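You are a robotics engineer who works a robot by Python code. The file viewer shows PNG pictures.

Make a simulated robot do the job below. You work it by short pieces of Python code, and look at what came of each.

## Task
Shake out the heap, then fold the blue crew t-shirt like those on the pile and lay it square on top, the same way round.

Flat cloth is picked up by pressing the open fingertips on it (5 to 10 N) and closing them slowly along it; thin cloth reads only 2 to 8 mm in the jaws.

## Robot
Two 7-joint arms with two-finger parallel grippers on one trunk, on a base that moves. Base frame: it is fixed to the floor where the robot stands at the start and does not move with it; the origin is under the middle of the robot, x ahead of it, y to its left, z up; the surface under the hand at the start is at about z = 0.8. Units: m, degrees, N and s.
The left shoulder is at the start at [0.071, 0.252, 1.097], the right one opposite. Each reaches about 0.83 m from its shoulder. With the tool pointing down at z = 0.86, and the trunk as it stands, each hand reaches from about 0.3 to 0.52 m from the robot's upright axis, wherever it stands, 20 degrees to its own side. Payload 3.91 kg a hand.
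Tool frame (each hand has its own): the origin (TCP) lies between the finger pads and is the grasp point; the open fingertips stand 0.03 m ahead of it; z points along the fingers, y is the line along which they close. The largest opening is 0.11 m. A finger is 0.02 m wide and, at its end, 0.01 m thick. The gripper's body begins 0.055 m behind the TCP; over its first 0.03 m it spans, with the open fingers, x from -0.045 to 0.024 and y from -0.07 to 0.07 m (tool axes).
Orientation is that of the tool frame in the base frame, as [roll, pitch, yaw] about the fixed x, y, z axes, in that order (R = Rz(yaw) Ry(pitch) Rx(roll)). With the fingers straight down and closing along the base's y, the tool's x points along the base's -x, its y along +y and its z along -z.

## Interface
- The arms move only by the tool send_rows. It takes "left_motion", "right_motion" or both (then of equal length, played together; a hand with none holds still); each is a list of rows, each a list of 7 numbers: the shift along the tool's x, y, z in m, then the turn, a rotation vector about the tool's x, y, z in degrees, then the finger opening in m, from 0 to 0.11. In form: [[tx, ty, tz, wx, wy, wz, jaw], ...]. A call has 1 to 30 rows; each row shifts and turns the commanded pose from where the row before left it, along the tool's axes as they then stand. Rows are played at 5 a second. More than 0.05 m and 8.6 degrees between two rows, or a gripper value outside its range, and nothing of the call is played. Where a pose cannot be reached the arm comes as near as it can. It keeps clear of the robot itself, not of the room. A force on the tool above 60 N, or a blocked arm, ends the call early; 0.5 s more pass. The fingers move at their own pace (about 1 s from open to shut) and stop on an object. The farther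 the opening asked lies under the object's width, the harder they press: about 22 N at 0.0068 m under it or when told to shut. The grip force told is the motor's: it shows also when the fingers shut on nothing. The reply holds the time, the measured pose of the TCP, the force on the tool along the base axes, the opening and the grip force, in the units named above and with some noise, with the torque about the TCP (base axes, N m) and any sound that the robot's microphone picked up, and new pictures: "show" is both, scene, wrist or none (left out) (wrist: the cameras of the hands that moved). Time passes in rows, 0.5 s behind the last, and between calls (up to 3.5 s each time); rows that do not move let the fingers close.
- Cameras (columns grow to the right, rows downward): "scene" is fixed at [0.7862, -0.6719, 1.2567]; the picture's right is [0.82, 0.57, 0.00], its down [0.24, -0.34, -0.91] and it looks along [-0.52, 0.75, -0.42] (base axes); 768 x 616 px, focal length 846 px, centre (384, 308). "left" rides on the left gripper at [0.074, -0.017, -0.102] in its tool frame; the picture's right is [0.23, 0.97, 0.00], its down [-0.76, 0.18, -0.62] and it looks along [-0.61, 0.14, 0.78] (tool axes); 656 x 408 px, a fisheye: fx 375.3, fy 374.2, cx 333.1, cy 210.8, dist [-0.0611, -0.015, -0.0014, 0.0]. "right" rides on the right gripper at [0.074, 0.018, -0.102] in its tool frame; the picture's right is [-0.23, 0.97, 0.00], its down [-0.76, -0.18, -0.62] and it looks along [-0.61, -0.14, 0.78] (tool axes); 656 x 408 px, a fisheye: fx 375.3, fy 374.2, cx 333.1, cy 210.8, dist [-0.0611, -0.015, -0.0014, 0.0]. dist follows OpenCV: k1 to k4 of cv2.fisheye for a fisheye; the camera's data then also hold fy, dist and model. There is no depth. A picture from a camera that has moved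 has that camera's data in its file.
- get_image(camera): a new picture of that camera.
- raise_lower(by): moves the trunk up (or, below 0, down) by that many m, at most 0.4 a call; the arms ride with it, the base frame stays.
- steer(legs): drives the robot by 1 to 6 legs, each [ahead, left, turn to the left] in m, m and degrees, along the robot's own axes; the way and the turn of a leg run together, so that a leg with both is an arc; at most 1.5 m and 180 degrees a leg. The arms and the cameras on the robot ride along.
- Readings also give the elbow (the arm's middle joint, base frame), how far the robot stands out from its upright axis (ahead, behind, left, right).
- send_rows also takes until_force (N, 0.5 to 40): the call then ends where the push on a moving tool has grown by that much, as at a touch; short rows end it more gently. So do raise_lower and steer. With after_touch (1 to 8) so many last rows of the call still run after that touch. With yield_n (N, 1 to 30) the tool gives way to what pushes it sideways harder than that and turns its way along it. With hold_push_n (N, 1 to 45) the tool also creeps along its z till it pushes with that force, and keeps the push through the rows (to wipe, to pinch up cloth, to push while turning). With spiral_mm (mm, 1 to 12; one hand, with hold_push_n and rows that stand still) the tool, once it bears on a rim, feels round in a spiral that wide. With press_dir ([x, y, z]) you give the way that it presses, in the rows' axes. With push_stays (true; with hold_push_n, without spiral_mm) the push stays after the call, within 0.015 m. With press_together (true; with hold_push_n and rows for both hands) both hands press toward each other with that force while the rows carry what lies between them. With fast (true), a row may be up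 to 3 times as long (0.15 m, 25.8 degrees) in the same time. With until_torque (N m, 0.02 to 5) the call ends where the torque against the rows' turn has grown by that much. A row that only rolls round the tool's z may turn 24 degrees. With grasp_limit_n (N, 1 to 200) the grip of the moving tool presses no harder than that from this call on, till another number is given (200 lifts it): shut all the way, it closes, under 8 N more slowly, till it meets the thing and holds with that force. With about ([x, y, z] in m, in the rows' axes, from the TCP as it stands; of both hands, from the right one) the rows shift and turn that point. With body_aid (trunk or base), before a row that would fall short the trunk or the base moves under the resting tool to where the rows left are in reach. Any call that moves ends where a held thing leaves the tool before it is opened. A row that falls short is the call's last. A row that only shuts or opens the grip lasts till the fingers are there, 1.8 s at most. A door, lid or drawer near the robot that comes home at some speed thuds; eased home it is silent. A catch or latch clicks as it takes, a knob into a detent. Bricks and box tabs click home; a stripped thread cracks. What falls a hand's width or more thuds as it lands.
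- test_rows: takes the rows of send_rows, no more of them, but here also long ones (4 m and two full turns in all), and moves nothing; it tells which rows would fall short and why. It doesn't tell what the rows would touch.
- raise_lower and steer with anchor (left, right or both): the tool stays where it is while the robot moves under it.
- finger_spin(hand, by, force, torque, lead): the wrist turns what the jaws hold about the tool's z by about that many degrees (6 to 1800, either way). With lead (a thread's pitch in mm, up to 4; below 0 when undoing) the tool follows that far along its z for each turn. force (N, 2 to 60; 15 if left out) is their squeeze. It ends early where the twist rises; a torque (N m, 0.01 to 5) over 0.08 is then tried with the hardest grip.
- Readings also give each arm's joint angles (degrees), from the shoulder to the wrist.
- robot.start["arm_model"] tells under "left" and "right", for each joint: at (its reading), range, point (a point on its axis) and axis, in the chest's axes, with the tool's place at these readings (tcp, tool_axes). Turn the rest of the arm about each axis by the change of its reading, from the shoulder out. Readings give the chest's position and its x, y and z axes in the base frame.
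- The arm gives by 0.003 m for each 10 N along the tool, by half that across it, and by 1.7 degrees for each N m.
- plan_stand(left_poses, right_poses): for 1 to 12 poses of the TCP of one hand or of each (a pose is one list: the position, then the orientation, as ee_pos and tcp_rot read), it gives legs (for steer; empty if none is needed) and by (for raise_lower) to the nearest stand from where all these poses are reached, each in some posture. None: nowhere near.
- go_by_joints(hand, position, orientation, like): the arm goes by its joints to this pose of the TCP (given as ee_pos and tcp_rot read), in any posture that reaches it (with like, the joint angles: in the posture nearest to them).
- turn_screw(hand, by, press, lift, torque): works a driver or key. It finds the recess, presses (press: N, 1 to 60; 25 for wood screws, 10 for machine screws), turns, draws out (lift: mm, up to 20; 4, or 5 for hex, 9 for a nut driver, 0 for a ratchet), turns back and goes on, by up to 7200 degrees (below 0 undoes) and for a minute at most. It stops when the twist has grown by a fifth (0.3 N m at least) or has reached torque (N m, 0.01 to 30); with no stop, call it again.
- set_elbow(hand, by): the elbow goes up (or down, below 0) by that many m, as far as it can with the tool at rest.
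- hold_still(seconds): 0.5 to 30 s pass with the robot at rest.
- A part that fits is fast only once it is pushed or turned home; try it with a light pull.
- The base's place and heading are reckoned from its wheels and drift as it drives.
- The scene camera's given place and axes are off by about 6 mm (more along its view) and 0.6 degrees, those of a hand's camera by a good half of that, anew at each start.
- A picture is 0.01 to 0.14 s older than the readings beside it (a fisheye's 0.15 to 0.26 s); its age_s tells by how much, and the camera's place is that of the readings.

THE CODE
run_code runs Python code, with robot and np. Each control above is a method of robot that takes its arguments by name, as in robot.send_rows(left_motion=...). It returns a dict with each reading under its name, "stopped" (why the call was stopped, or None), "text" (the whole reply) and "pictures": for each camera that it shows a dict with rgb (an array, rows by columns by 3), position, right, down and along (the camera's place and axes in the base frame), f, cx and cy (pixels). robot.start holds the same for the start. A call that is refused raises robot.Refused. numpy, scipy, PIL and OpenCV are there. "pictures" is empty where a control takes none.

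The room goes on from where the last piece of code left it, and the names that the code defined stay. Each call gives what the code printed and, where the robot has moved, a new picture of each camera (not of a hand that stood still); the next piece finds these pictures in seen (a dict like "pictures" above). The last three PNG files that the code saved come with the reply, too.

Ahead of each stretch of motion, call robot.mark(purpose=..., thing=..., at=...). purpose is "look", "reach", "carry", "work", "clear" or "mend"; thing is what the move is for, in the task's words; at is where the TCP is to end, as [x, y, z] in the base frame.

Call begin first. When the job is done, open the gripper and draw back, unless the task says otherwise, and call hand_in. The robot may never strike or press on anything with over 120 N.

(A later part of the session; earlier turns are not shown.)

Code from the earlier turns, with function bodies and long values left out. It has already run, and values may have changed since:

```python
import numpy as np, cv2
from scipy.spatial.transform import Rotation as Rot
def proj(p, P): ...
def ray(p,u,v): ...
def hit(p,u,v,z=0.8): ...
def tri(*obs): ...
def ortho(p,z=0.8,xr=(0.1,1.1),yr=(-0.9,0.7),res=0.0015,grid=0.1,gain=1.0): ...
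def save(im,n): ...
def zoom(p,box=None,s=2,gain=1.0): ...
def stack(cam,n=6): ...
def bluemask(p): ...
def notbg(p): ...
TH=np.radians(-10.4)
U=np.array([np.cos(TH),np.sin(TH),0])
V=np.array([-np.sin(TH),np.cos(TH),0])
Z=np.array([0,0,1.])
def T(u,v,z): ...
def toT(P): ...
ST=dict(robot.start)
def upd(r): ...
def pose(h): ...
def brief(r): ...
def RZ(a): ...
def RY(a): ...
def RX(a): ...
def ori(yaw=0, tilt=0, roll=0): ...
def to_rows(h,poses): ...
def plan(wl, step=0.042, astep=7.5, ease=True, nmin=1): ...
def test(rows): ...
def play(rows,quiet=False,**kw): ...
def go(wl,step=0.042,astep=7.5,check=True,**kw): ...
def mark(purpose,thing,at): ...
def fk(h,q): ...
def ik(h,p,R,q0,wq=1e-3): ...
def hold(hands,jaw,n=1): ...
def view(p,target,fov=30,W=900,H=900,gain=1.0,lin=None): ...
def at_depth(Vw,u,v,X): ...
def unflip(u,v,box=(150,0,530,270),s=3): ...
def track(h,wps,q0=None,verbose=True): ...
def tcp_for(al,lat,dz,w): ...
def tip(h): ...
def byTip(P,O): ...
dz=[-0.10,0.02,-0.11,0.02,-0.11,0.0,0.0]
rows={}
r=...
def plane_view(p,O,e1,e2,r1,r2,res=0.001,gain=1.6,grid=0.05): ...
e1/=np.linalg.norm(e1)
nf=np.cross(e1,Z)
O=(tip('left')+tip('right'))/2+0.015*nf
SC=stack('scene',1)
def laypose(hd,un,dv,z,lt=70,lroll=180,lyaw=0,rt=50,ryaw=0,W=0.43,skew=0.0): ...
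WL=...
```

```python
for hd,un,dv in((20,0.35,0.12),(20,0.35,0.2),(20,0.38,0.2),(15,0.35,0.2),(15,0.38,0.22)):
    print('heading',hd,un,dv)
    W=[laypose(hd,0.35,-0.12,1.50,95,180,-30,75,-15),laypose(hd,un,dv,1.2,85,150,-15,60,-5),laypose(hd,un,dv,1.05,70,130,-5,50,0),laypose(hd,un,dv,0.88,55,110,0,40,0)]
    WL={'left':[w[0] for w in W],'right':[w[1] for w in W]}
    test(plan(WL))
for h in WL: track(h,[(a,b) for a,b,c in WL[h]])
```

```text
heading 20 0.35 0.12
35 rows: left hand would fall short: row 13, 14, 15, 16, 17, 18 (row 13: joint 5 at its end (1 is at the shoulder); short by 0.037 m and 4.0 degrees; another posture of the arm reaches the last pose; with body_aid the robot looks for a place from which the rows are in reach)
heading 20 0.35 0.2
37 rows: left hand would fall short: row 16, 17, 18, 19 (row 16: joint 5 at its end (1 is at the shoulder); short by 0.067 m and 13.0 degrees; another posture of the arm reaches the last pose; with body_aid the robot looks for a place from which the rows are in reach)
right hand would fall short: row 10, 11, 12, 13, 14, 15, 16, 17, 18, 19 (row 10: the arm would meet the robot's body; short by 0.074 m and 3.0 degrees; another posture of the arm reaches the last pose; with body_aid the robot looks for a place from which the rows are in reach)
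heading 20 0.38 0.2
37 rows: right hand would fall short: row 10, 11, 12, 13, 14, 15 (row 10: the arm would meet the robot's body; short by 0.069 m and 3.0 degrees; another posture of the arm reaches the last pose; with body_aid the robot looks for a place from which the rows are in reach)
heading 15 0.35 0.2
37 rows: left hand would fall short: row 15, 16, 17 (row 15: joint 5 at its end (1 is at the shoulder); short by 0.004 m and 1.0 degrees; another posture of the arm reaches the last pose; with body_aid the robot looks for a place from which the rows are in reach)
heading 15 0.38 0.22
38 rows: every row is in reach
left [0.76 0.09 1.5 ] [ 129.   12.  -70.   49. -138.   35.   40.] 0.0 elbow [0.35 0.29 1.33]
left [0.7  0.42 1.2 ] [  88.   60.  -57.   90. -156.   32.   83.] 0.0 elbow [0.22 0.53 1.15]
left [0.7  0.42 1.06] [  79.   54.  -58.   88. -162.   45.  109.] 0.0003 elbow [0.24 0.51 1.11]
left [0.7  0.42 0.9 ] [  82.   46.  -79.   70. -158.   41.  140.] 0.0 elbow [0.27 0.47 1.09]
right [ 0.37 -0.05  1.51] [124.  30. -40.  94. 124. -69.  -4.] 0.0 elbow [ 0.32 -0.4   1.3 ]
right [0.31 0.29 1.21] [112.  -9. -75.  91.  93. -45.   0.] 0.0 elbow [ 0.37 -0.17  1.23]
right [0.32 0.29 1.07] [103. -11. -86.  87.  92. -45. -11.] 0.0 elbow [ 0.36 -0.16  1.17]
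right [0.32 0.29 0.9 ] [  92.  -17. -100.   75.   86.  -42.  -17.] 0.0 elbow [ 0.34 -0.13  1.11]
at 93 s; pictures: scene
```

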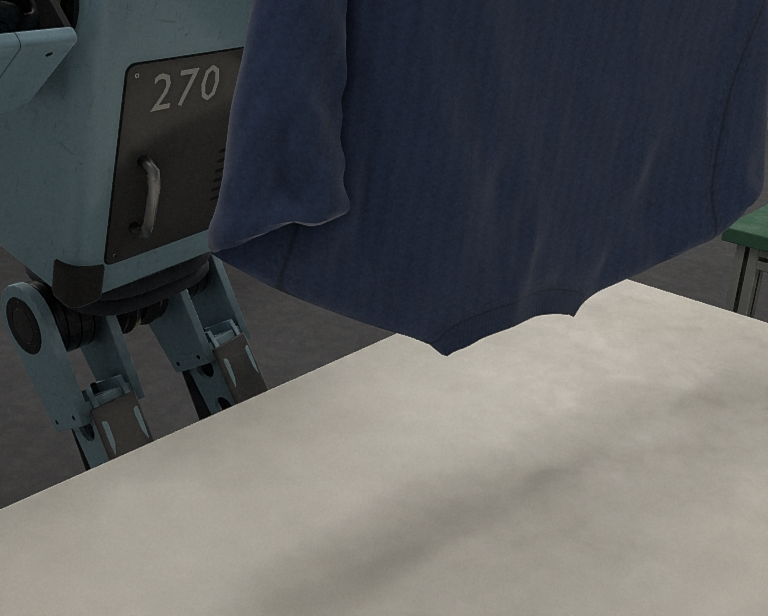

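```python
HD=16; UN=0.38; WW=0.428
A0=laypose(HD,UN-0.01,-0.10,1.52,100,190,-28,75,-15,WW)
S1=[laypose(HD,UN,0.06,1.345,90,170,-22,68,-10,WW),laypose(HD,UN,0.24,1.165,80,150,-15,60,-5,WW)]
B0=laypose(HD,UN,-0.11,1.165,80,150,-15,60,-5,WW)
S2=[laypose(HD,UN,0.08,0.99,68,130,-8,50,0,WW),laypose(HD,UN,0.235,0.865,55,110,0,40,0,WW)]
oL=ori(-32,85,232); oR=ori(60,80,-50)
Am=((byTip([0.74,0.15,1.56],oL),oL,0),(byTip([0.42,-0.12,1.56],oR),oR,0))
def WLof(W): return {'left':[w[0] for w in W],'right':[w[1] for w in W]}
for W in ([Am,A0],[Am,A0]+S1,[Am,A0]+S1+[B0]+S2): test(plan(WLof(W)))
WL=WLof([Am,A0]+S1+[B0]+S2)
for h in WL: track(h,[(a,b) for a,b,c in WL[h]])
def tipdist(rows):
    P={}
    for h in rows:
        p,R=pose(h); P[h]=[]
        for r in rows[h]:
            p=p+R.apply(r[:3]); R=R*Rot.from_rotvec(np.radians(r[3:6])); P[h].append(p+R.apply([0,0,0.03]))
    return np.linalg.norm(np.array(P['left'])-np.array(P['right']),axis=1)
print(tipdist(plan(WLof([Am,A0]))))
```

```text
15 rows: every row is in reach
28 rows: every row is in reach
58 rows: left hand would fall short: row 19, 20 (row 19: joint 5 at its end (1 is at the shoulder); short by 0.033 m and 0.0 degrees; another posture of the arm reaches the last pose; with body_aid the robot looks for a place from which the rows are in reach)
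right hand would fall short: row 29 (row 29: the arm would meet the robot's body; short by 0.003 m and 0.0 degrees; the last pose is in reach with the trunk moved by -0.05 m; with body_aid the robot looks for a place from which the rows are in reach)
left [0.71 0.17 1.56] [141.  14. -70.  29. -78.  47. -68.] 0.0 elbow [0.32 0.31 1.38]
left [0.77 0.13 1.51] [ 131.   13.  -75.   46. -142.   29.   36.] 0.0 elbow [0.35 0.3  1.33]
left [0.73 0.28 1.34] [ 111.   43.  -68.   83. -150.   40.   62.] 0.0 elbow [0.3  0.46 1.22]
left [0.68 0.45 1.17] [  90.   65.  -63.   91. -151.   31.   83.] 0.0 elbow [0.2  0.54 1.16]
left [0.78 0.12 1.17] [ 127.   13. -123.   68. -156.   45.  136.] 0.0 elbow [0.36 0.3  1.29]
left [0.73 0.3  1.  ] [ 123.   29. -139.   80. -162.   42.  170.] 0.0018 elbow [0.34 0.4  1.25]
left [0.69 0.44 0.88] [ 103.   46. -120.   70. -159.   32.  170.] 0.0 elbow [0.29 0.47 1.16]
right [ 0.41 -0.15  1.57] [131.  39. -38.  94. 103. -72. -35.] 0.0 elbow [ 0.28 -0.45  1.32]
right [ 0.38 -0.02  1.53] [127.  24. -41.  86. 122. -70.  -6.] 0.0 elbow [ 0.33 -0.37  1.32]
right [0.35 0.13 1.36] [116.  13. -57. 102. 106. -53.   0.] 0.0 elbow [ 0.37 -0.3   1.26]
right [0.3  0.31 1.18] [109. -12. -78.  88.  90. -42.  -0.] 0.0 elbow [ 0.36 -0.15  1.21]
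right [ 0.4  -0.03  1.18] [ 95.  40. -60. 114. 118. -61. -32.] 0.0 elbow [ 0.31 -0.44  1.15]
right [0.35 0.16 1.01] [ 90.  11. -83. 103.  89. -50. -21.] 0.0 elbow [ 0.36 -0.29  1.1 ]
right [0.31 0.31 0.89] [ 84. -20. -95.  69.  79. -47. -21.] 0.0 elbow [ 0.32 -0.11  1.07]
[0.4182 0.4152 0.414  0.4143 0.4156 0.4173 0.4188 0.42   0.4216 0.4233 0.425  0.4266 0.4277 0.428  0.428 ]
at 93 s; pictures: scene
```

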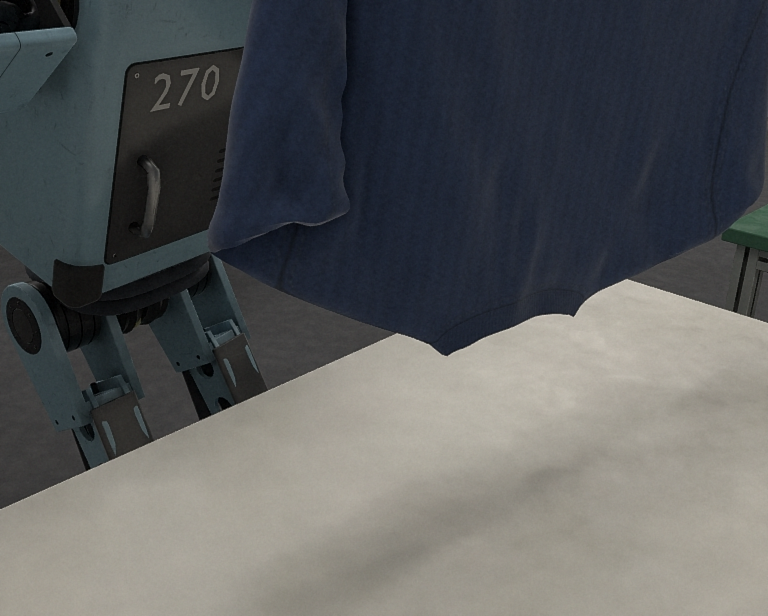

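```python
def base(): b=ST['robot x, y, heading']; return np.array([b[0],b[1],0.]),b[2]
def leg_to(u,v,hrel):
    b,hd=base(); tgt=T(u,v,0); th=(hrel+np.degrees(TH))-hd
    d=RZ(-hd).apply(tgt-b)[:2]; t=np.radians(th)
    Vm=np.eye(2) if abs(t)<1e-4 else np.array([[np.sin(t),-(1-np.cos(t))],[1-np.cos(t),np.sin(t)]])/t
    a=np.linalg.solve(Vm,d); return [float(a[0]),float(a[1]),float(th)]
mark('carry','t-shirt: to the start of laying it flat',T(0.33,-0.39,1.52))
r=go(WLof([Am,A0]),step=0.03,astep=6)
if not r['stopped']:
    lg=leg_to(-0.05,-0.29,-HD); print(lg)
    r=upd(robot.steer(legs=[lg])); print(r['text'])
    print(toT(tip('left')),toT(tip('right')),toT(base()[0]))
```

```text
19 rows: every row is in reach
t 97.6 stopped: None
  left pos [0.765  0.1301 1.5151] T [0.729 0.266 1.515] rot [-44.9, -75.6, -146.4] F [0.5, 1.4, -0.8] gap 0.0026 gf 21.5 q [136.4, 14.3, -89.6, 46.0, -137.8, 25.3, 45.8]
  right pos [ 0.3841 -0.023   1.527 ] T [0.382 0.047 1.527] rot [179.8, 74.8, -89.3] F [2.4, 0.8, -1.2] gap 0.0026 gf 22.2 q [126.6, 23.4, -40.4, 85.6, 121.5, -71.0, -5.6]
  base [0.0031, -0.0023, -0.2] chest [0.0243, 0.0003, 1.209]
[-0.03915019232436938, -0.2931807921406072, -26.2]
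t: 101.3
left_ee_pos: [0.6406, -0.4939, 1.5153]
left_tcp_rot: [-44.9, -75.6, -172.5]
left_force: [1.0, 1.1, -0.8]
left_torque: [0.01, -0.11, -0.36]
left_finger_gap: 0.0026
left_grasp_force: 21.7
left_joint angles: [136.4, 14.2, -89.6, 45.9, -138.0, 25.4, 45.9]
left_elbow: [0.3342, -0.1469, 1.3542]
right_ee_pos: [0.2311, -0.4626, 1.5272]
right_tcp_rot: [179.7, 74.8, -115.7]
right_force: [2.5, -0.3, -1.1]
right_torque: [-0.01, 0.04, 0.0]
right_finger_gap: 0.0026
right_grasp_force: 21.8
right_joint angles: [126.6, 23.4, -40.4, 85.7, 121.5, -71.0, -5.5]
right_elbow: [0.0361, -0.748, 1.3181]
trunk travel left (down, up): [-0.459, 0.056]
robot x, y, heading: [-0.0999, -0.2723, -26.2]
stands out: [0.8, 0.28, 0.37, 0.45]
chest position: [-0.081, -0.2826, 1.209]
chest axes: [[0.8471, -0.4176, -0.3286], [0.4423, 0.8969, 0.0003], [0.2946, -0.1456, 0.9445]]
[ 0.7453 -0.384   1.5206] [ 0.3183 -0.3853  1.5193] [-0.0491 -0.2859  0.    ]
at 101 s; pictures: scene, right, left
```

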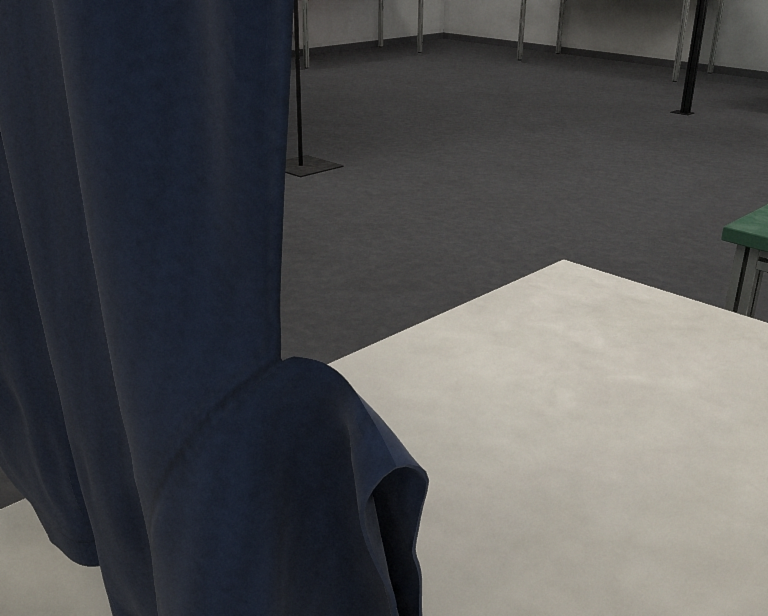

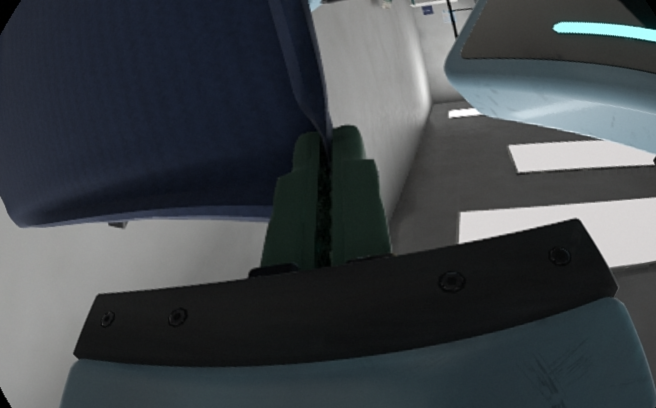

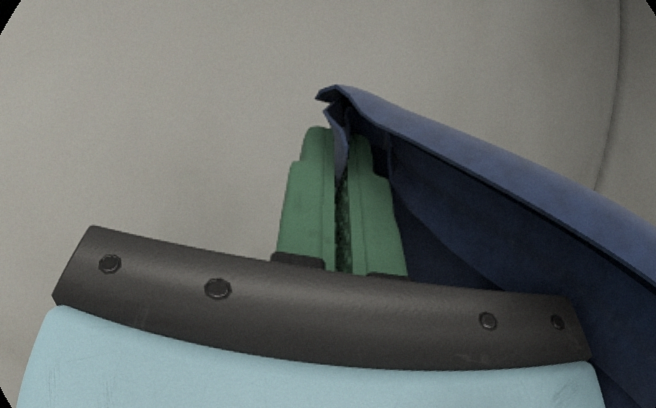

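```python
import re
def meanF(r): return {h:r.get(h+'_mean force',r[h+'_force']) for h in('left','right')}
r=upd(robot.hold_still(seconds=1.0)); F0=meanF(r); print(F0)
mark('work','t-shirt: draw the hem taut',pose('right')[0]-0.015*U)
p,R=pose('right')
r=play({'right':to_rows('right',[(p-0.006*U,R,0),(p-0.012*U,R,0),(p-0.015*U,R,0)]+[(p-0.015*U,R,0)]*4)},show='none'); print(meanF(r))
R_=stack('right',3); save(zoom(R_,None,1.6,1.8)[::-1,::-1].copy(),'a')
```

```text
{'left': [0.96, 1.19, -0.76], 'right': [2.29, -0.22, -0.9]}
t 107.6 stopped: None
  left pos [ 0.6397 -0.4936  1.5155] T [ 0.718 -0.37   1.516] rot [-44.8, -75.5, -172.8] F [-0.5, 1.6, -0.8] gap 0.0026 gf 22.2 q [136.4, 14.4, -89.5, 46.3, -138.2, 25.4, 46.1]
  right pos [ 0.2179 -0.46    1.5265] T [ 0.297 -0.413  1.526] rot [179.8, 74.8, -115.8] F [4.1, -0.9, -0.9] gap 0.0029 gf 21.7 q [126.6, 24.7, -39.8, 88.6, 121.5, -70.3, -3.2]
  base [-0.1, -0.2724, -26.3] chest [-0.0809, -0.2823, 1.209]
{'left': [-0.65, 1.5, -0.84], 'right': [4.05, -0.77, -0.76]}
at 108 s; pictures: scene, right, a.png
```

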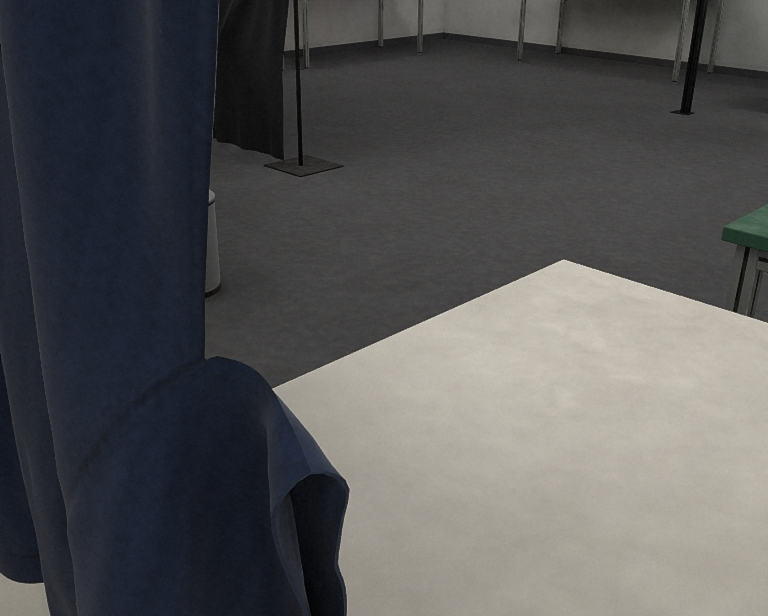

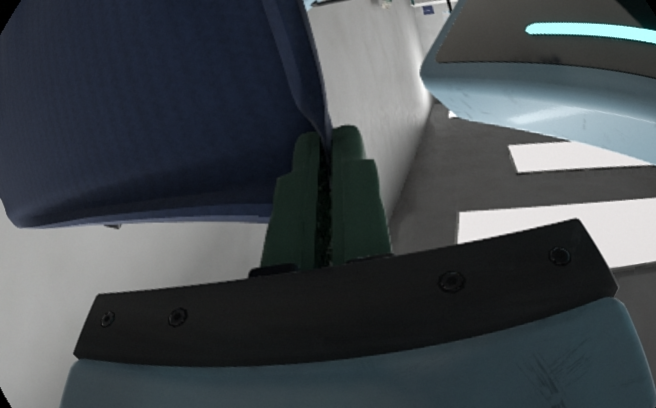

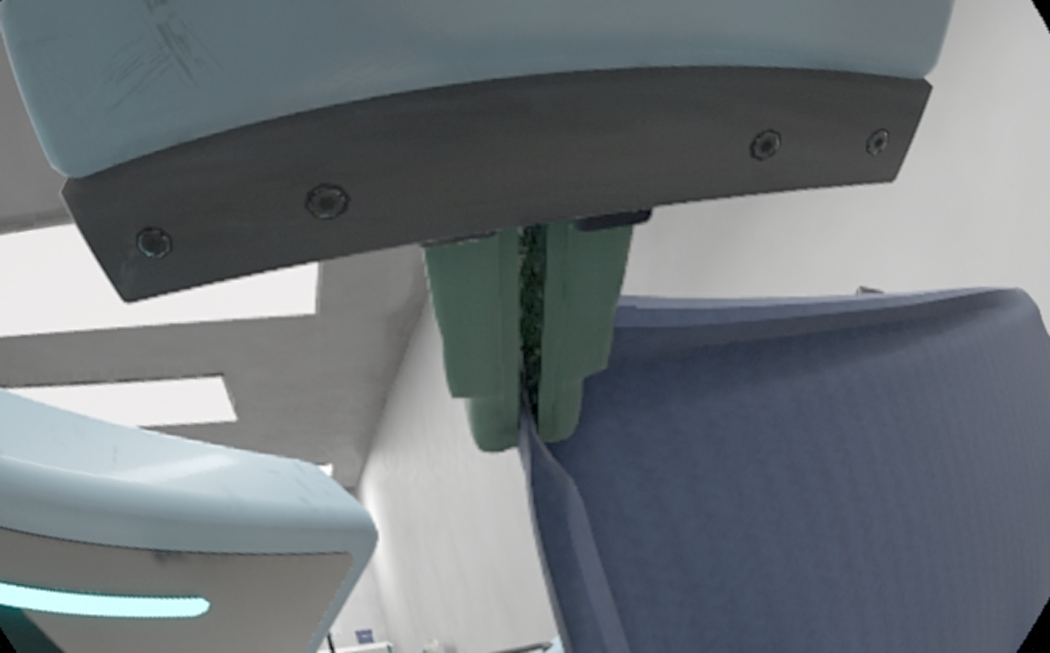

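```python
TD=np.degrees(TH)
def oT(yaw=0,tilt=0,roll=0): return ori(TD+yaw,tilt,roll)
def hitv(p,u,v,vv):
    d=ray(p,u,v); return toT(p['position']+d*(vv-p['position']@V)/(d@V))
S_=stack('scene',1); print(hitv(S_,245,200,-0.385),hitv(S_,245,357,-0.385))
def layw(un,v,z,lt,lroll,lyaw,rt,ryaw,W=0.435,dzr=0):
    oL=oT(lyaw,lt,lroll); oR=oT(90+ryaw,rt,0)
    return (byTip(T(un+W,v,z),oL),oL,0),(byTip(T(un,v,z+dzr),oR),oR,0)
W=[layw(0.32,-0.33,1.47,95,183,-28,72,-13,dzr=-0.01),layw(0.328,-0.21,1.355,88,170,-26,68,-10,dzr=-0.02),layw(0.33,-0.05,1.20,78,150,-22,60,-5,dzr=-0.02)]
WL=WLof(W)
rows=plan(WL,step=0.032); print(tipdist(rows))
if test(rows):
    mark('carry','t-shirt: lay it flat, face down',W[-1][1][0])
    r=play(rows)
```

```text
[ 0.7042 -0.385   1.1852] [ 0.6983 -0.385   1.1331]
[0.4383 0.4364 0.4352 0.4348 0.4348 0.4349 0.4352 0.4354 0.4355 0.4356 0.4357 0.4358 0.4358 0.4357 0.4356 0.4355 0.4355]
17 rows: every row is in reach
t 113.7 stopped: None
  left pos [ 0.7173 -0.1709  1.2057] T [ 0.736 -0.039  1.206] rot [112.8, -58.1, 38.2] F [-1.3, 1.2, -0.9] gap 0.0026 gf 21.9 q [113.0, 65.7, -88.1, 84.5, -125.8, 21.7, 67.4]
  right pos [ 0.3073 -0.134   1.196 ] T [ 0.326 -0.076  1.196] rot [-179.9, 60.2, -105.4] F [4.2, -1.0, 0.2] gap 0.0029 gf 21.8 q [110.3, -11.7, -75.8, 88.6, 90.9, -43.8, -0.2]
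  base [-0.1, -0.2724, -26.3] chest [-0.0809, -0.2822, 1.209]
at 114 s; pictures: scene, right, left
```

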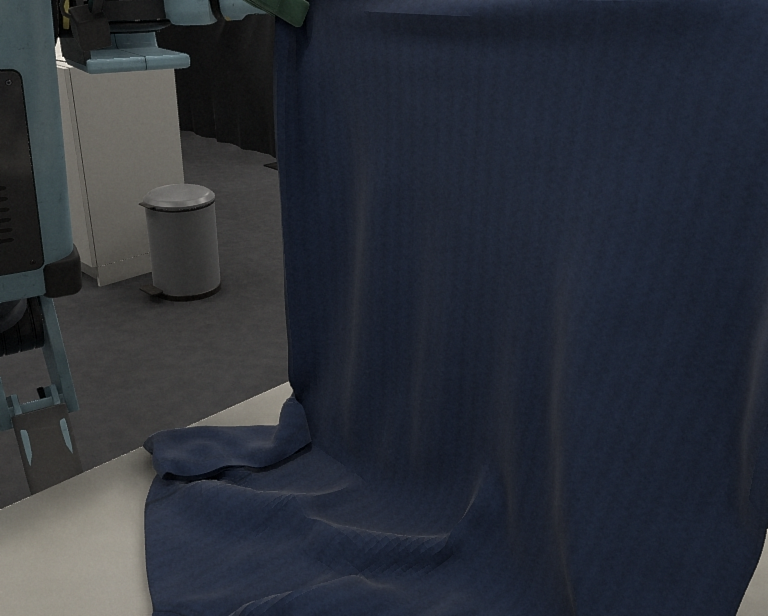

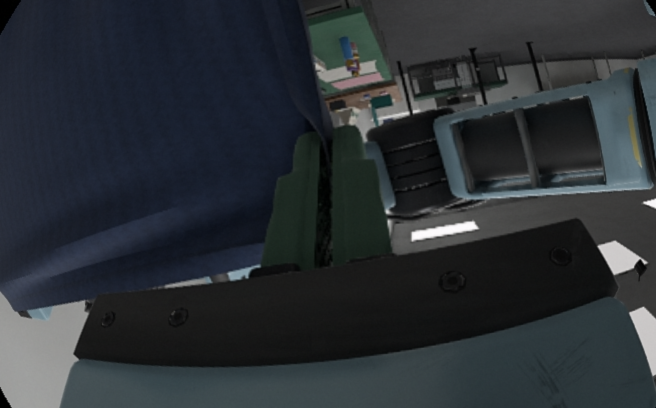

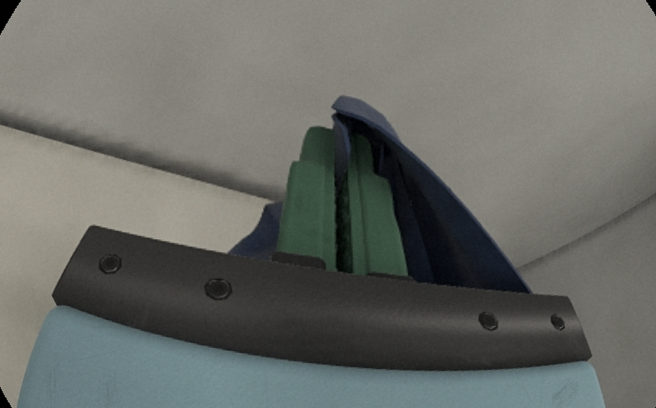

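```python
def top(p,z=0.803,vr=(-0.55,0.5),ur=(0.15,1.0),res=0.001,gain=1.7,grid=0.05):
    # table seen from above: u up, v to the left
    im=plane_view(p,Z*z,-V,U,(-vr[1],-vr[0]),ur,res,gain,0)
    if grid:
        ov=im.copy()
        for x in np.arange(np.ceil(vr[0]/grid-1e-6)*grid,vr[1],grid):
            c=int(round((vr[1]-x)/res)); cv2.line(ov,(c,0),(c,im.shape[0]),(255,255,0),1)
        for y in np.arange(np.ceil(ur[0]/grid-1e-6)*grid,ur[1],grid):
            c=int(round((ur[1]-y)/res)); cv2.line(ov,(0,c),(im.shape[1],c),(255,255,0),1)
        im=cv2.addWeighted(im,0.85,ov,0.15,0)
        for x in np.arange(np.ceil(vr[0]/0.1-1e-6)*0.1,vr[1],0.1): cv2.putText(im,f'{x:.1f}',(int(round((vr[1]-x)/res))+2,12),0,0.45,(255,40,40),1)
        for y in np.arange(np.ceil(ur[0]/0.1-1e-6)*0.1,ur[1],0.1): cv2.putText(im,f'{y:.1f}',(2,int(round((ur[1]-y)/res))-2),0,0.45,(255,40,40),1)
    return im
S_=stack('scene',3); save(top(S_),'a')
# the same strokes relative to the base, as they will be after its step of 0.34 m
for ly,lt in((-35,65),(-45,60),(-40,55)):
    W=[layw(0.33,-0.05-0.34,1.20,78,150,-22,60,-5,dzr=-0.02),layw(0.33,0.13-0.34,1.02,lt,130,ly*0.7,50,0,dzr=-0.015),layw(0.33,0.29-0.34,0.87,lt-10,110,ly*0.5,40,0,dzr=-0.01)]
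    test(plan(WLof(W)))
```

```text
32 rows: right hand would fall short: row 16 (row 16: the arm would meet the robot's body; short by 0.006 m and 0.0 degrees; no clear posture reaches the last pose from here; it does with the base 0.071 m ahead and 0.071 to the left; it does with the tool turned by [15.0, -3.0, 0.0] degrees about the base axes; with body_aid the robot looks for a place from which the rows are in reach)
32 rows: right hand would fall short: row 16 (row 16: the arm would meet the robot's body; short by 0.006 m and 0.0 degrees; no clear posture reaches the last pose from here; it does with the base 0.071 m ahead and 0.071 to the left; it does with the tool turned by [15.0, -3.0, 0.0] degrees about the base axes; with body_aid the robot looks for a place from which the rows are in reach)
32 rows: right hand would fall short: row 16 (row 16: the arm would meet the robot's body; short by 0.006 m and 0.0 degrees; no clear posture reaches the last pose from here; it does with the base 0.071 m ahead and 0.071 to the left; it does with the tool turned by [15.0, -3.0, 0.0] degrees about the base axes; with body_aid the robot looks for a place from which the rows are in reach)
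at 115 s; pictures: scene, a.png
```

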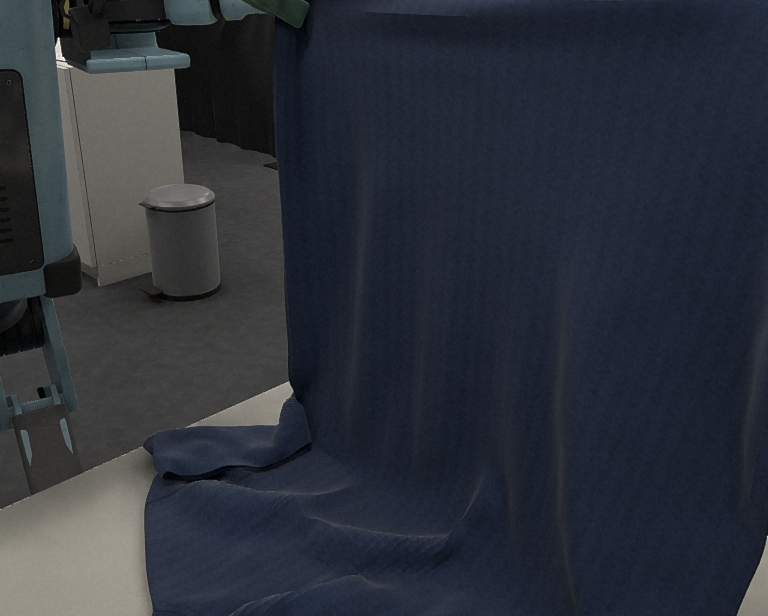

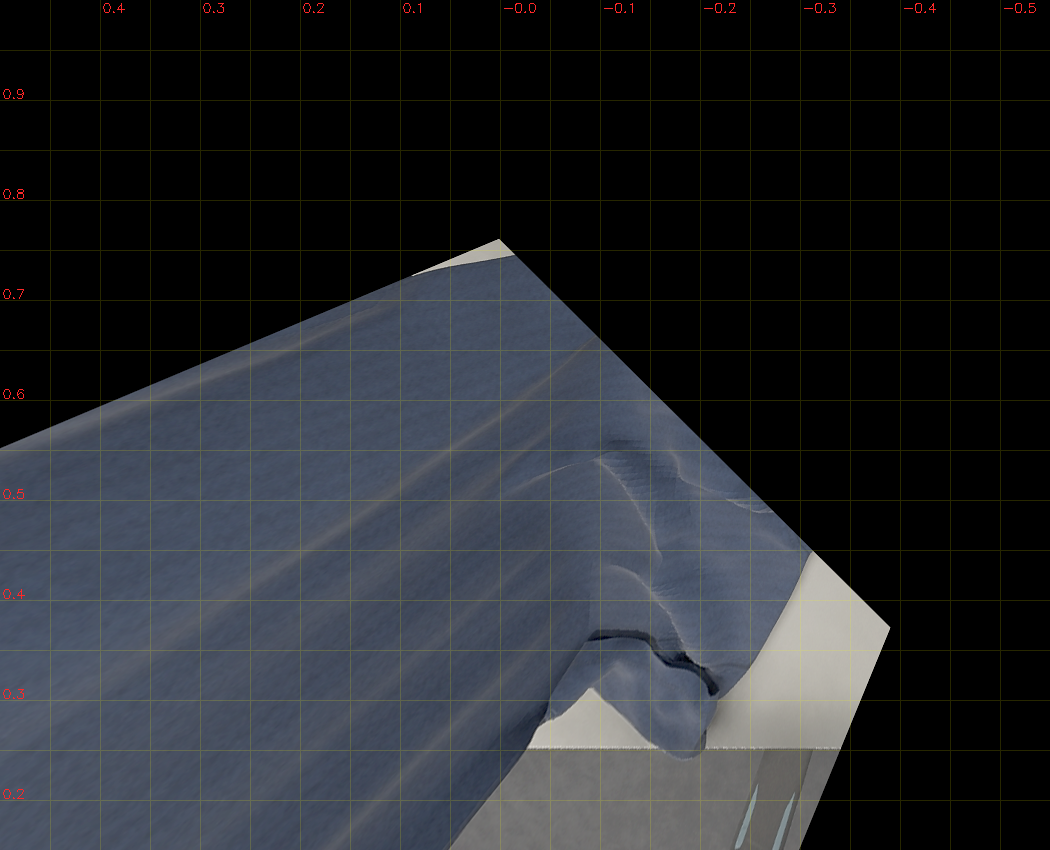

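```python
DV=0.375
W=[layw(0.33,-0.05-DV,1.20,78,150,-22,60,-5,dzr=-0.02),layw(0.33,0.15-DV,1.02,62,130,-26,55,0,dzr=-0.015),layw(0.33,0.315-DV,0.87,52,110,-18,45,0,dzr=-0.01)]
if test(plan(WLof(W))):
    b=toT(base()[0]); lg=leg_to(b[0],b[1]+DV,-HD); print(lg)
    mark('carry','t-shirt: lay it flat, face down',T(0.33,0.315,0.89))
    r=upd(robot.steer(legs=[lg],anchor='both')); print(r['text'])
    print(toT(tip('left')),toT(tip('right')),toT(base()[0]))
```

```text
35 rows: every row is in reach
[-0.10304941003825406, 0.3605632465852935, -0.09999999999999787]
t: 122.8
left_ee_pos: [0.7123, -0.175, 1.2061]
left_tcp_rot: [112.7, -58.1, 38.3]
left_force: [-2.1, 1.6, -1.2]
left_torque: [-0.03, -0.09, -0.39]
left_finger_gap: 0.0026
left_grasp_force: 22.2
left_joint angles: [108.9, 14.7, -80.2, 60.5, -158.8, 44.0, 94.7]
left_elbow: [0.4311, 0.2039, 1.2039]
right_ee_pos: [0.3031, -0.1377, 1.196]
right_tcp_rot: [-178.9, 60.1, -104.6]
right_force: [4.9, -0.5, 0.1]
right_torque: [-0.06, 0.0, -0.14]
right_finger_gap: 0.0029
right_grasp_force: 22.1
right_joint angles: [95.6, 42.5, -56.4, 112.3, 121.6, -64.6, -34.0]
right_elbow: [0.0279, -0.4522, 1.155]
trunk travel left (down, up): [-0.458, 0.056]
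robot x, y, heading: [-0.0412, 0.0947, -26.3]
stands out: [0.82, 0.28, 0.38, 0.54]
chest position: [-0.0178, 0.0814, 1.2081]
chest axes: [[0.8463, -0.4172, -0.3312], [0.4422, 0.8969, 0.0001], [0.297, -0.1466, 0.9435]]
[ 0.7595 -0.0544  1.2   ] [ 0.3255 -0.0548  1.181 ] [-0.0576  0.0857  0.    ]
at 123 s; pictures: scene, right, left
```

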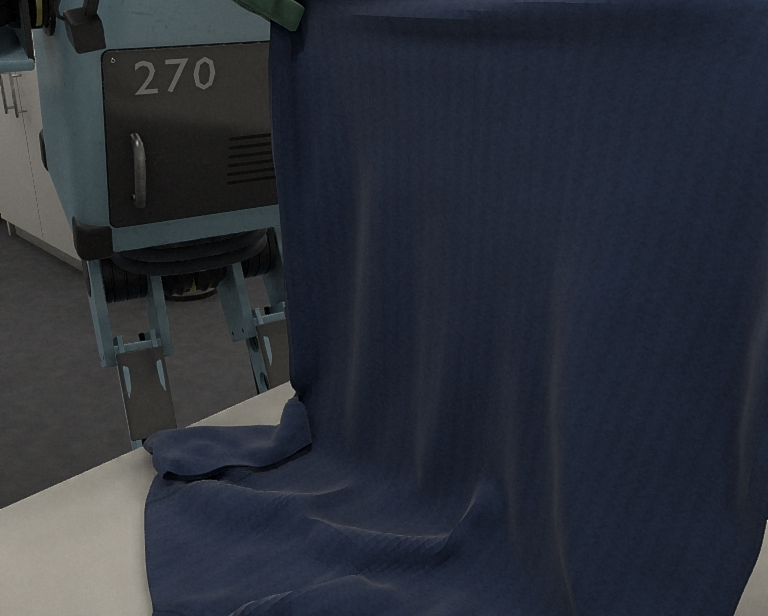

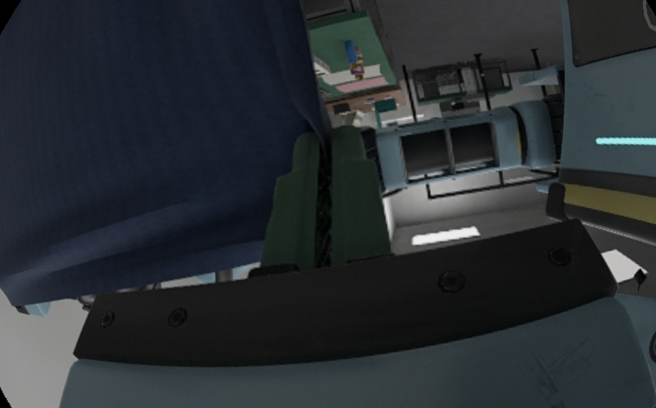

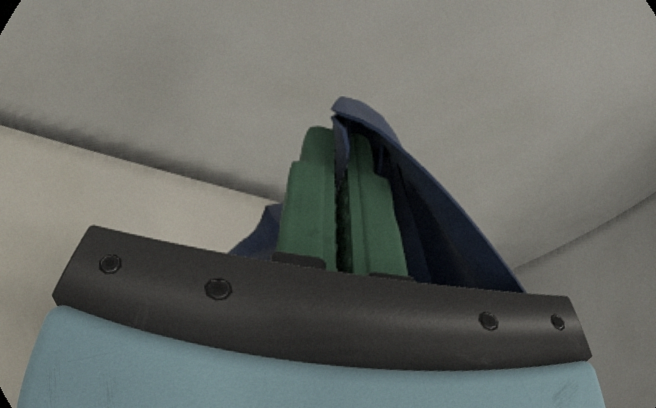

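```python
W=[layw(0.326,0.06,1.14,70,142,-26,58,-3,W=0.433,dzr=-0.018),layw(0.326,0.21,1.01,60,125,-24,52,0,W=0.433,dzr=-0.015),layw(0.328,0.31,0.865,50,108,-16,45,0,W=0.432,dzr=-0.008)]
rows=plan(WLof(W),step=0.032); print(tipdist(rows))
if test(rows):
    r=play(rows)
    S_=stack('scene',3); save(top(S_),'a')
```

```text
[0.4343 0.4341 0.4338 0.4335 0.4334 0.4335 0.4335 0.4335 0.4334 0.4333 0.4333 0.4332 0.433  0.4328 0.4325 0.4322 0.4321]
17 rows: every row is in reach
t 127.4 stopped: None
  left pos [0.7822 0.1786 0.8831] T [0.737 0.317 0.883] rot [131.4, -14.1, 51.6] F [-4.3, 1.5, -1.4] gap 0.0026 gf 22.3 q [81.9, 48.5, -78.1, 62.4, -125.7, 26.6, 101.8]
  right pos [0.3772 0.2231 0.8792] T [0.331 0.288 0.879] rot [-179.2, 45.2, -100.4] F [6.2, -1.5, 0.3] gap 0.0029 gf 21.7 q [81.3, -15.8, -94.2, 70.9, 80.2, -42.1, -24.8]
  base [-0.0411, 0.0947, -26.3] chest [-0.018, 0.0816, 1.2085]
at 128 s; pictures: scene, right, left, a.png
```

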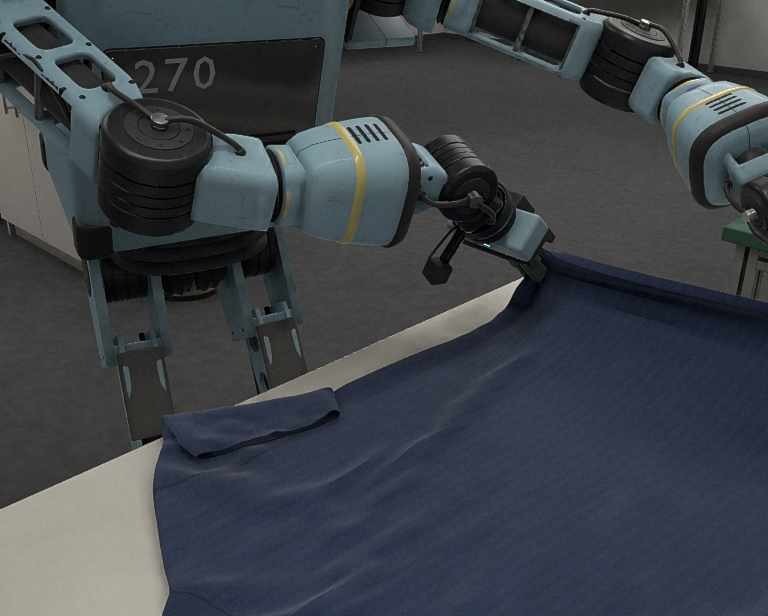

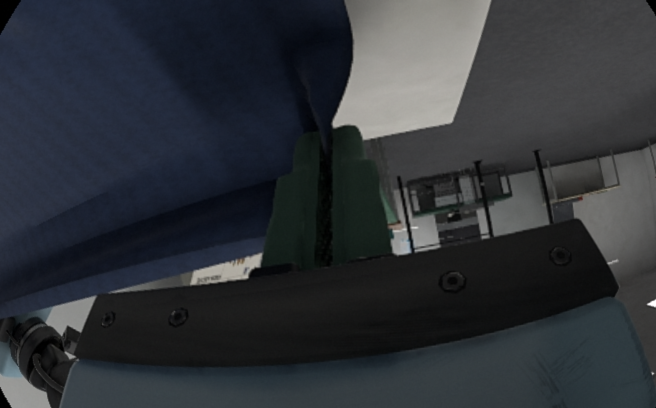

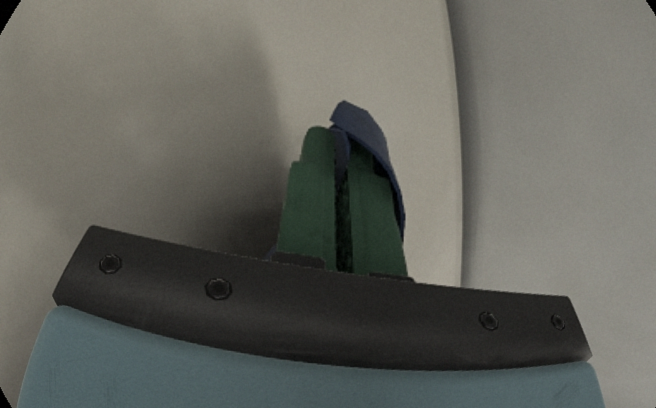

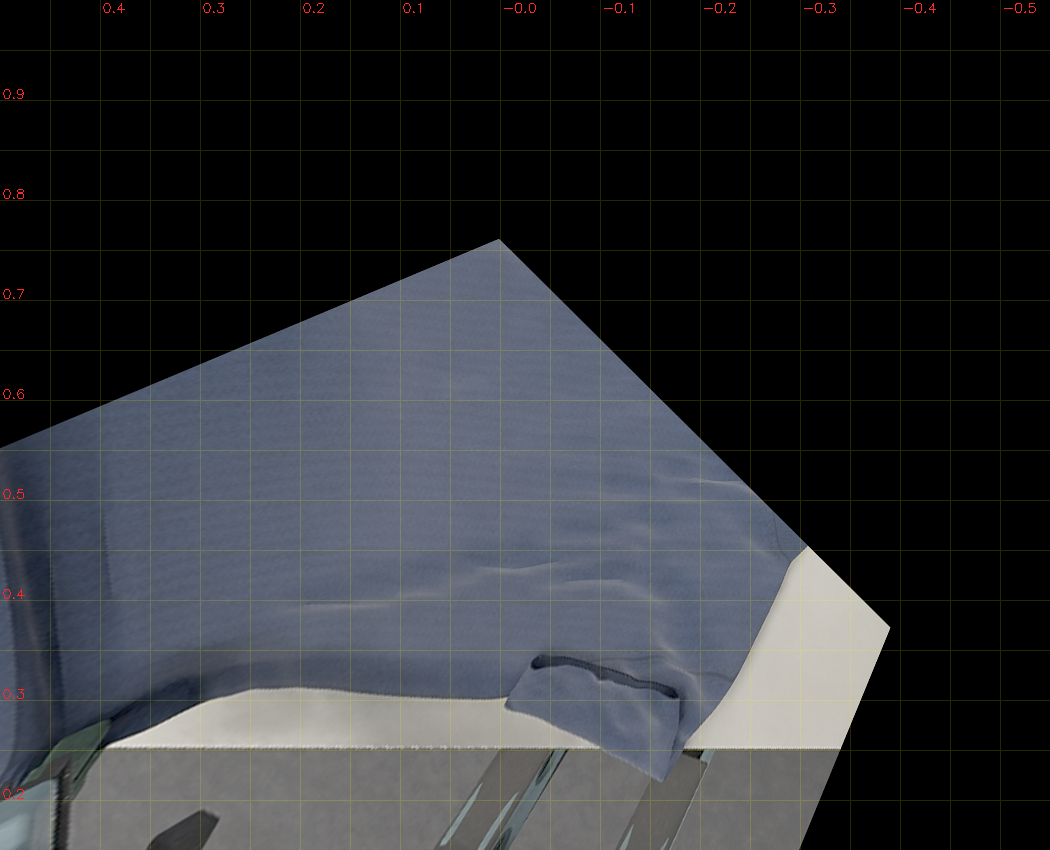

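```python
a=layw(0.333,0.333,0.826,36,95,-8,30,0,W=0.424,dzr=-0.006)
oL=a[0][1]; oR=a[1][1]
WL={'left':[a[0]],'right':[a[1]]}
W2={'left':[a[0],(a[0][0]+0.004*U+0.002*Z,oL,0.03),(a[0][0]+0.025*U+0.035*Z+0.005*V,oL,0.035),(a[0][0]+0.02*U+0.09*Z,oL,0.035)],
    'right':[a[1],(a[1][0]-0.002*U+0.002*Z,oR,0.03),(a[1][0]-0.012*U+0.04*Z-0.005*V,oR,0.035),(a[1][0]-0.01*U+0.10*Z-0.03*V,oR,0.035)]}
test(plan(WL,step=0.02)); test(plan(W2,step=0.02))
```

```text
5 rows: right hand would fall short: row 2, 3, 4, 5 (row 2: the arm would meet the robot's body; short by 0.009 m and 3.0 degrees; no clear posture reaches the last pose from here; it does with the base 0.071 m ahead and 0.071 to the left; it does with the tool turned by [18.0, -22.0, -11.0] degrees about the base axes; with body_aid the robot looks for a place from which the rows are in reach)
11 rows: right hand would fall short: row 2, 3, 4 (row 2: the arm would meet the robot's body; short by 0.017 m and 4.0 degrees; no clear posture reaches the last pose from here; it does with the base 0.071 m ahead and 0.071 to the left; it does with the tool turned by [15.0, -3.0, 0.0] degrees about the base axes; with body_aid the robot looks for a place from which the rows are in reach)
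at 128 s; pictures: scene
```

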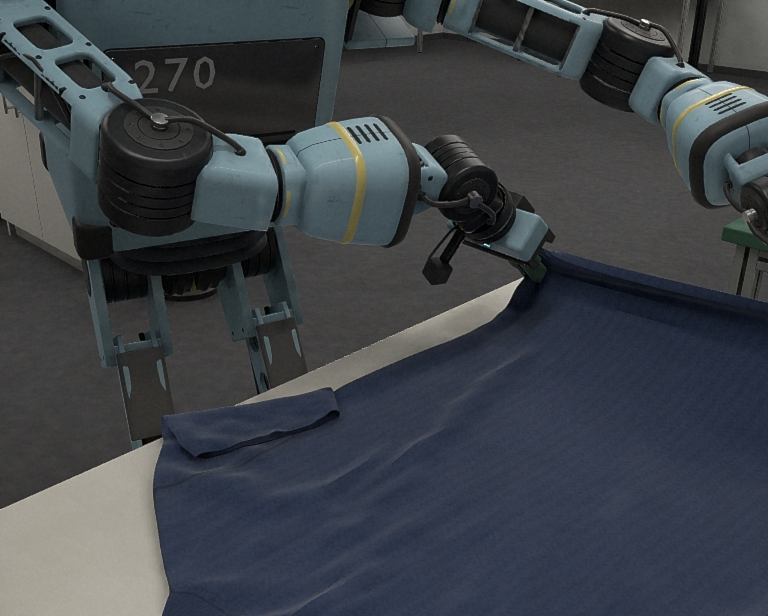

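```python
oL=oT(-8,36,95); oR=oT(88,48,0)
pL=byTip(T(0.757,0.335,0.828),oL); pR=byTip(T(0.334,0.312,0.826),oR)
W1={'left':[(pL,oL,0)],'right':[(pR,oR,0)]}
W2={'left':[(pL+0.004*U+0.002*Z,oL,0.03),(pL+0.025*U+0.035*Z+0.005*V,oL,0.035),(pL+0.02*U+0.09*Z,oL,0.035)],
    'right':[(pR-0.002*U+0.002*Z,oR,0.03),(pR-0.010*U+0.04*Z-0.012*V,oR,0.035),(pR-0.005*U+0.10*Z-0.06*V,oR,0.035)]}
if test(plan({h:W1[h]+W2[h] for h in W1},step=0.02)):
    r=go(W1,step=0.02,show='scene'); save(r['pictures']['scene']['rgb'],'a')
    mark('clear','t-shirt: let go of the hem',W2['right'][-1][0])
    r=play({h:[[0,0,0,0,0,0,0.03]] for h in W1},quiet=True)
    r=go(W2,step=0.02)
    S_=stack('scene',3); save(top(S_),'b')
```

```text
11 rows: every row is in reach
5 rows: every row is in reach
t 129.3 stopped: None
  left pos [0.7877 0.1981 0.8527] T [0.739 0.337 0.853] rot [144.1, -3.0, 67.6] F [-6.1, 1.0, -1.3] gap 0.0026 gf 22.3 q [83.6, 41.6, -75.8, 49.3, -115.7, 40.8, 107.1]
  right pos [0.381  0.2252 0.8462] T [0.334 0.29  0.846] rot [-180.0, 47.9, -102.6] F [7.1, -1.5, 0.6] gap 0.0029 gf 21.8 q [77.2, -16.1, -95.5, 66.2, 81.8, -37.1, -29.6]
  base [-0.0411, 0.0947, -26.3] chest [-0.0178, 0.0815, 1.208]
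8 rows: every row is in reach
t 132.9 stopped: None
  left pos [0.8102 0.1947 0.9425] T [0.762 0.338 0.942] rot [144.1, -2.5, 67.8] F [0.8, 0.4, -0.4] gap 0.0355 gf 0.1 q [92.0, 42.2, -73.7, 49.2, -112.6, 50.1, 103.0]
  right pos [0.3625 0.167  0.9448] T [0.326 0.23  0.945] rot [179.3, 47.9, -102.0] F [0.6, 0.2, -0.6] gap 0.0358 gf 0.0 q [87.5, -3.9, -90.0, 88.7, 81.7, -44.7, -17.7]
  base [-0.0411, 0.0947, -26.3] chest [-0.0177, 0.0816, 1.2079]
at 133 s; pictures: scene, right, left, a.png, b.png
```

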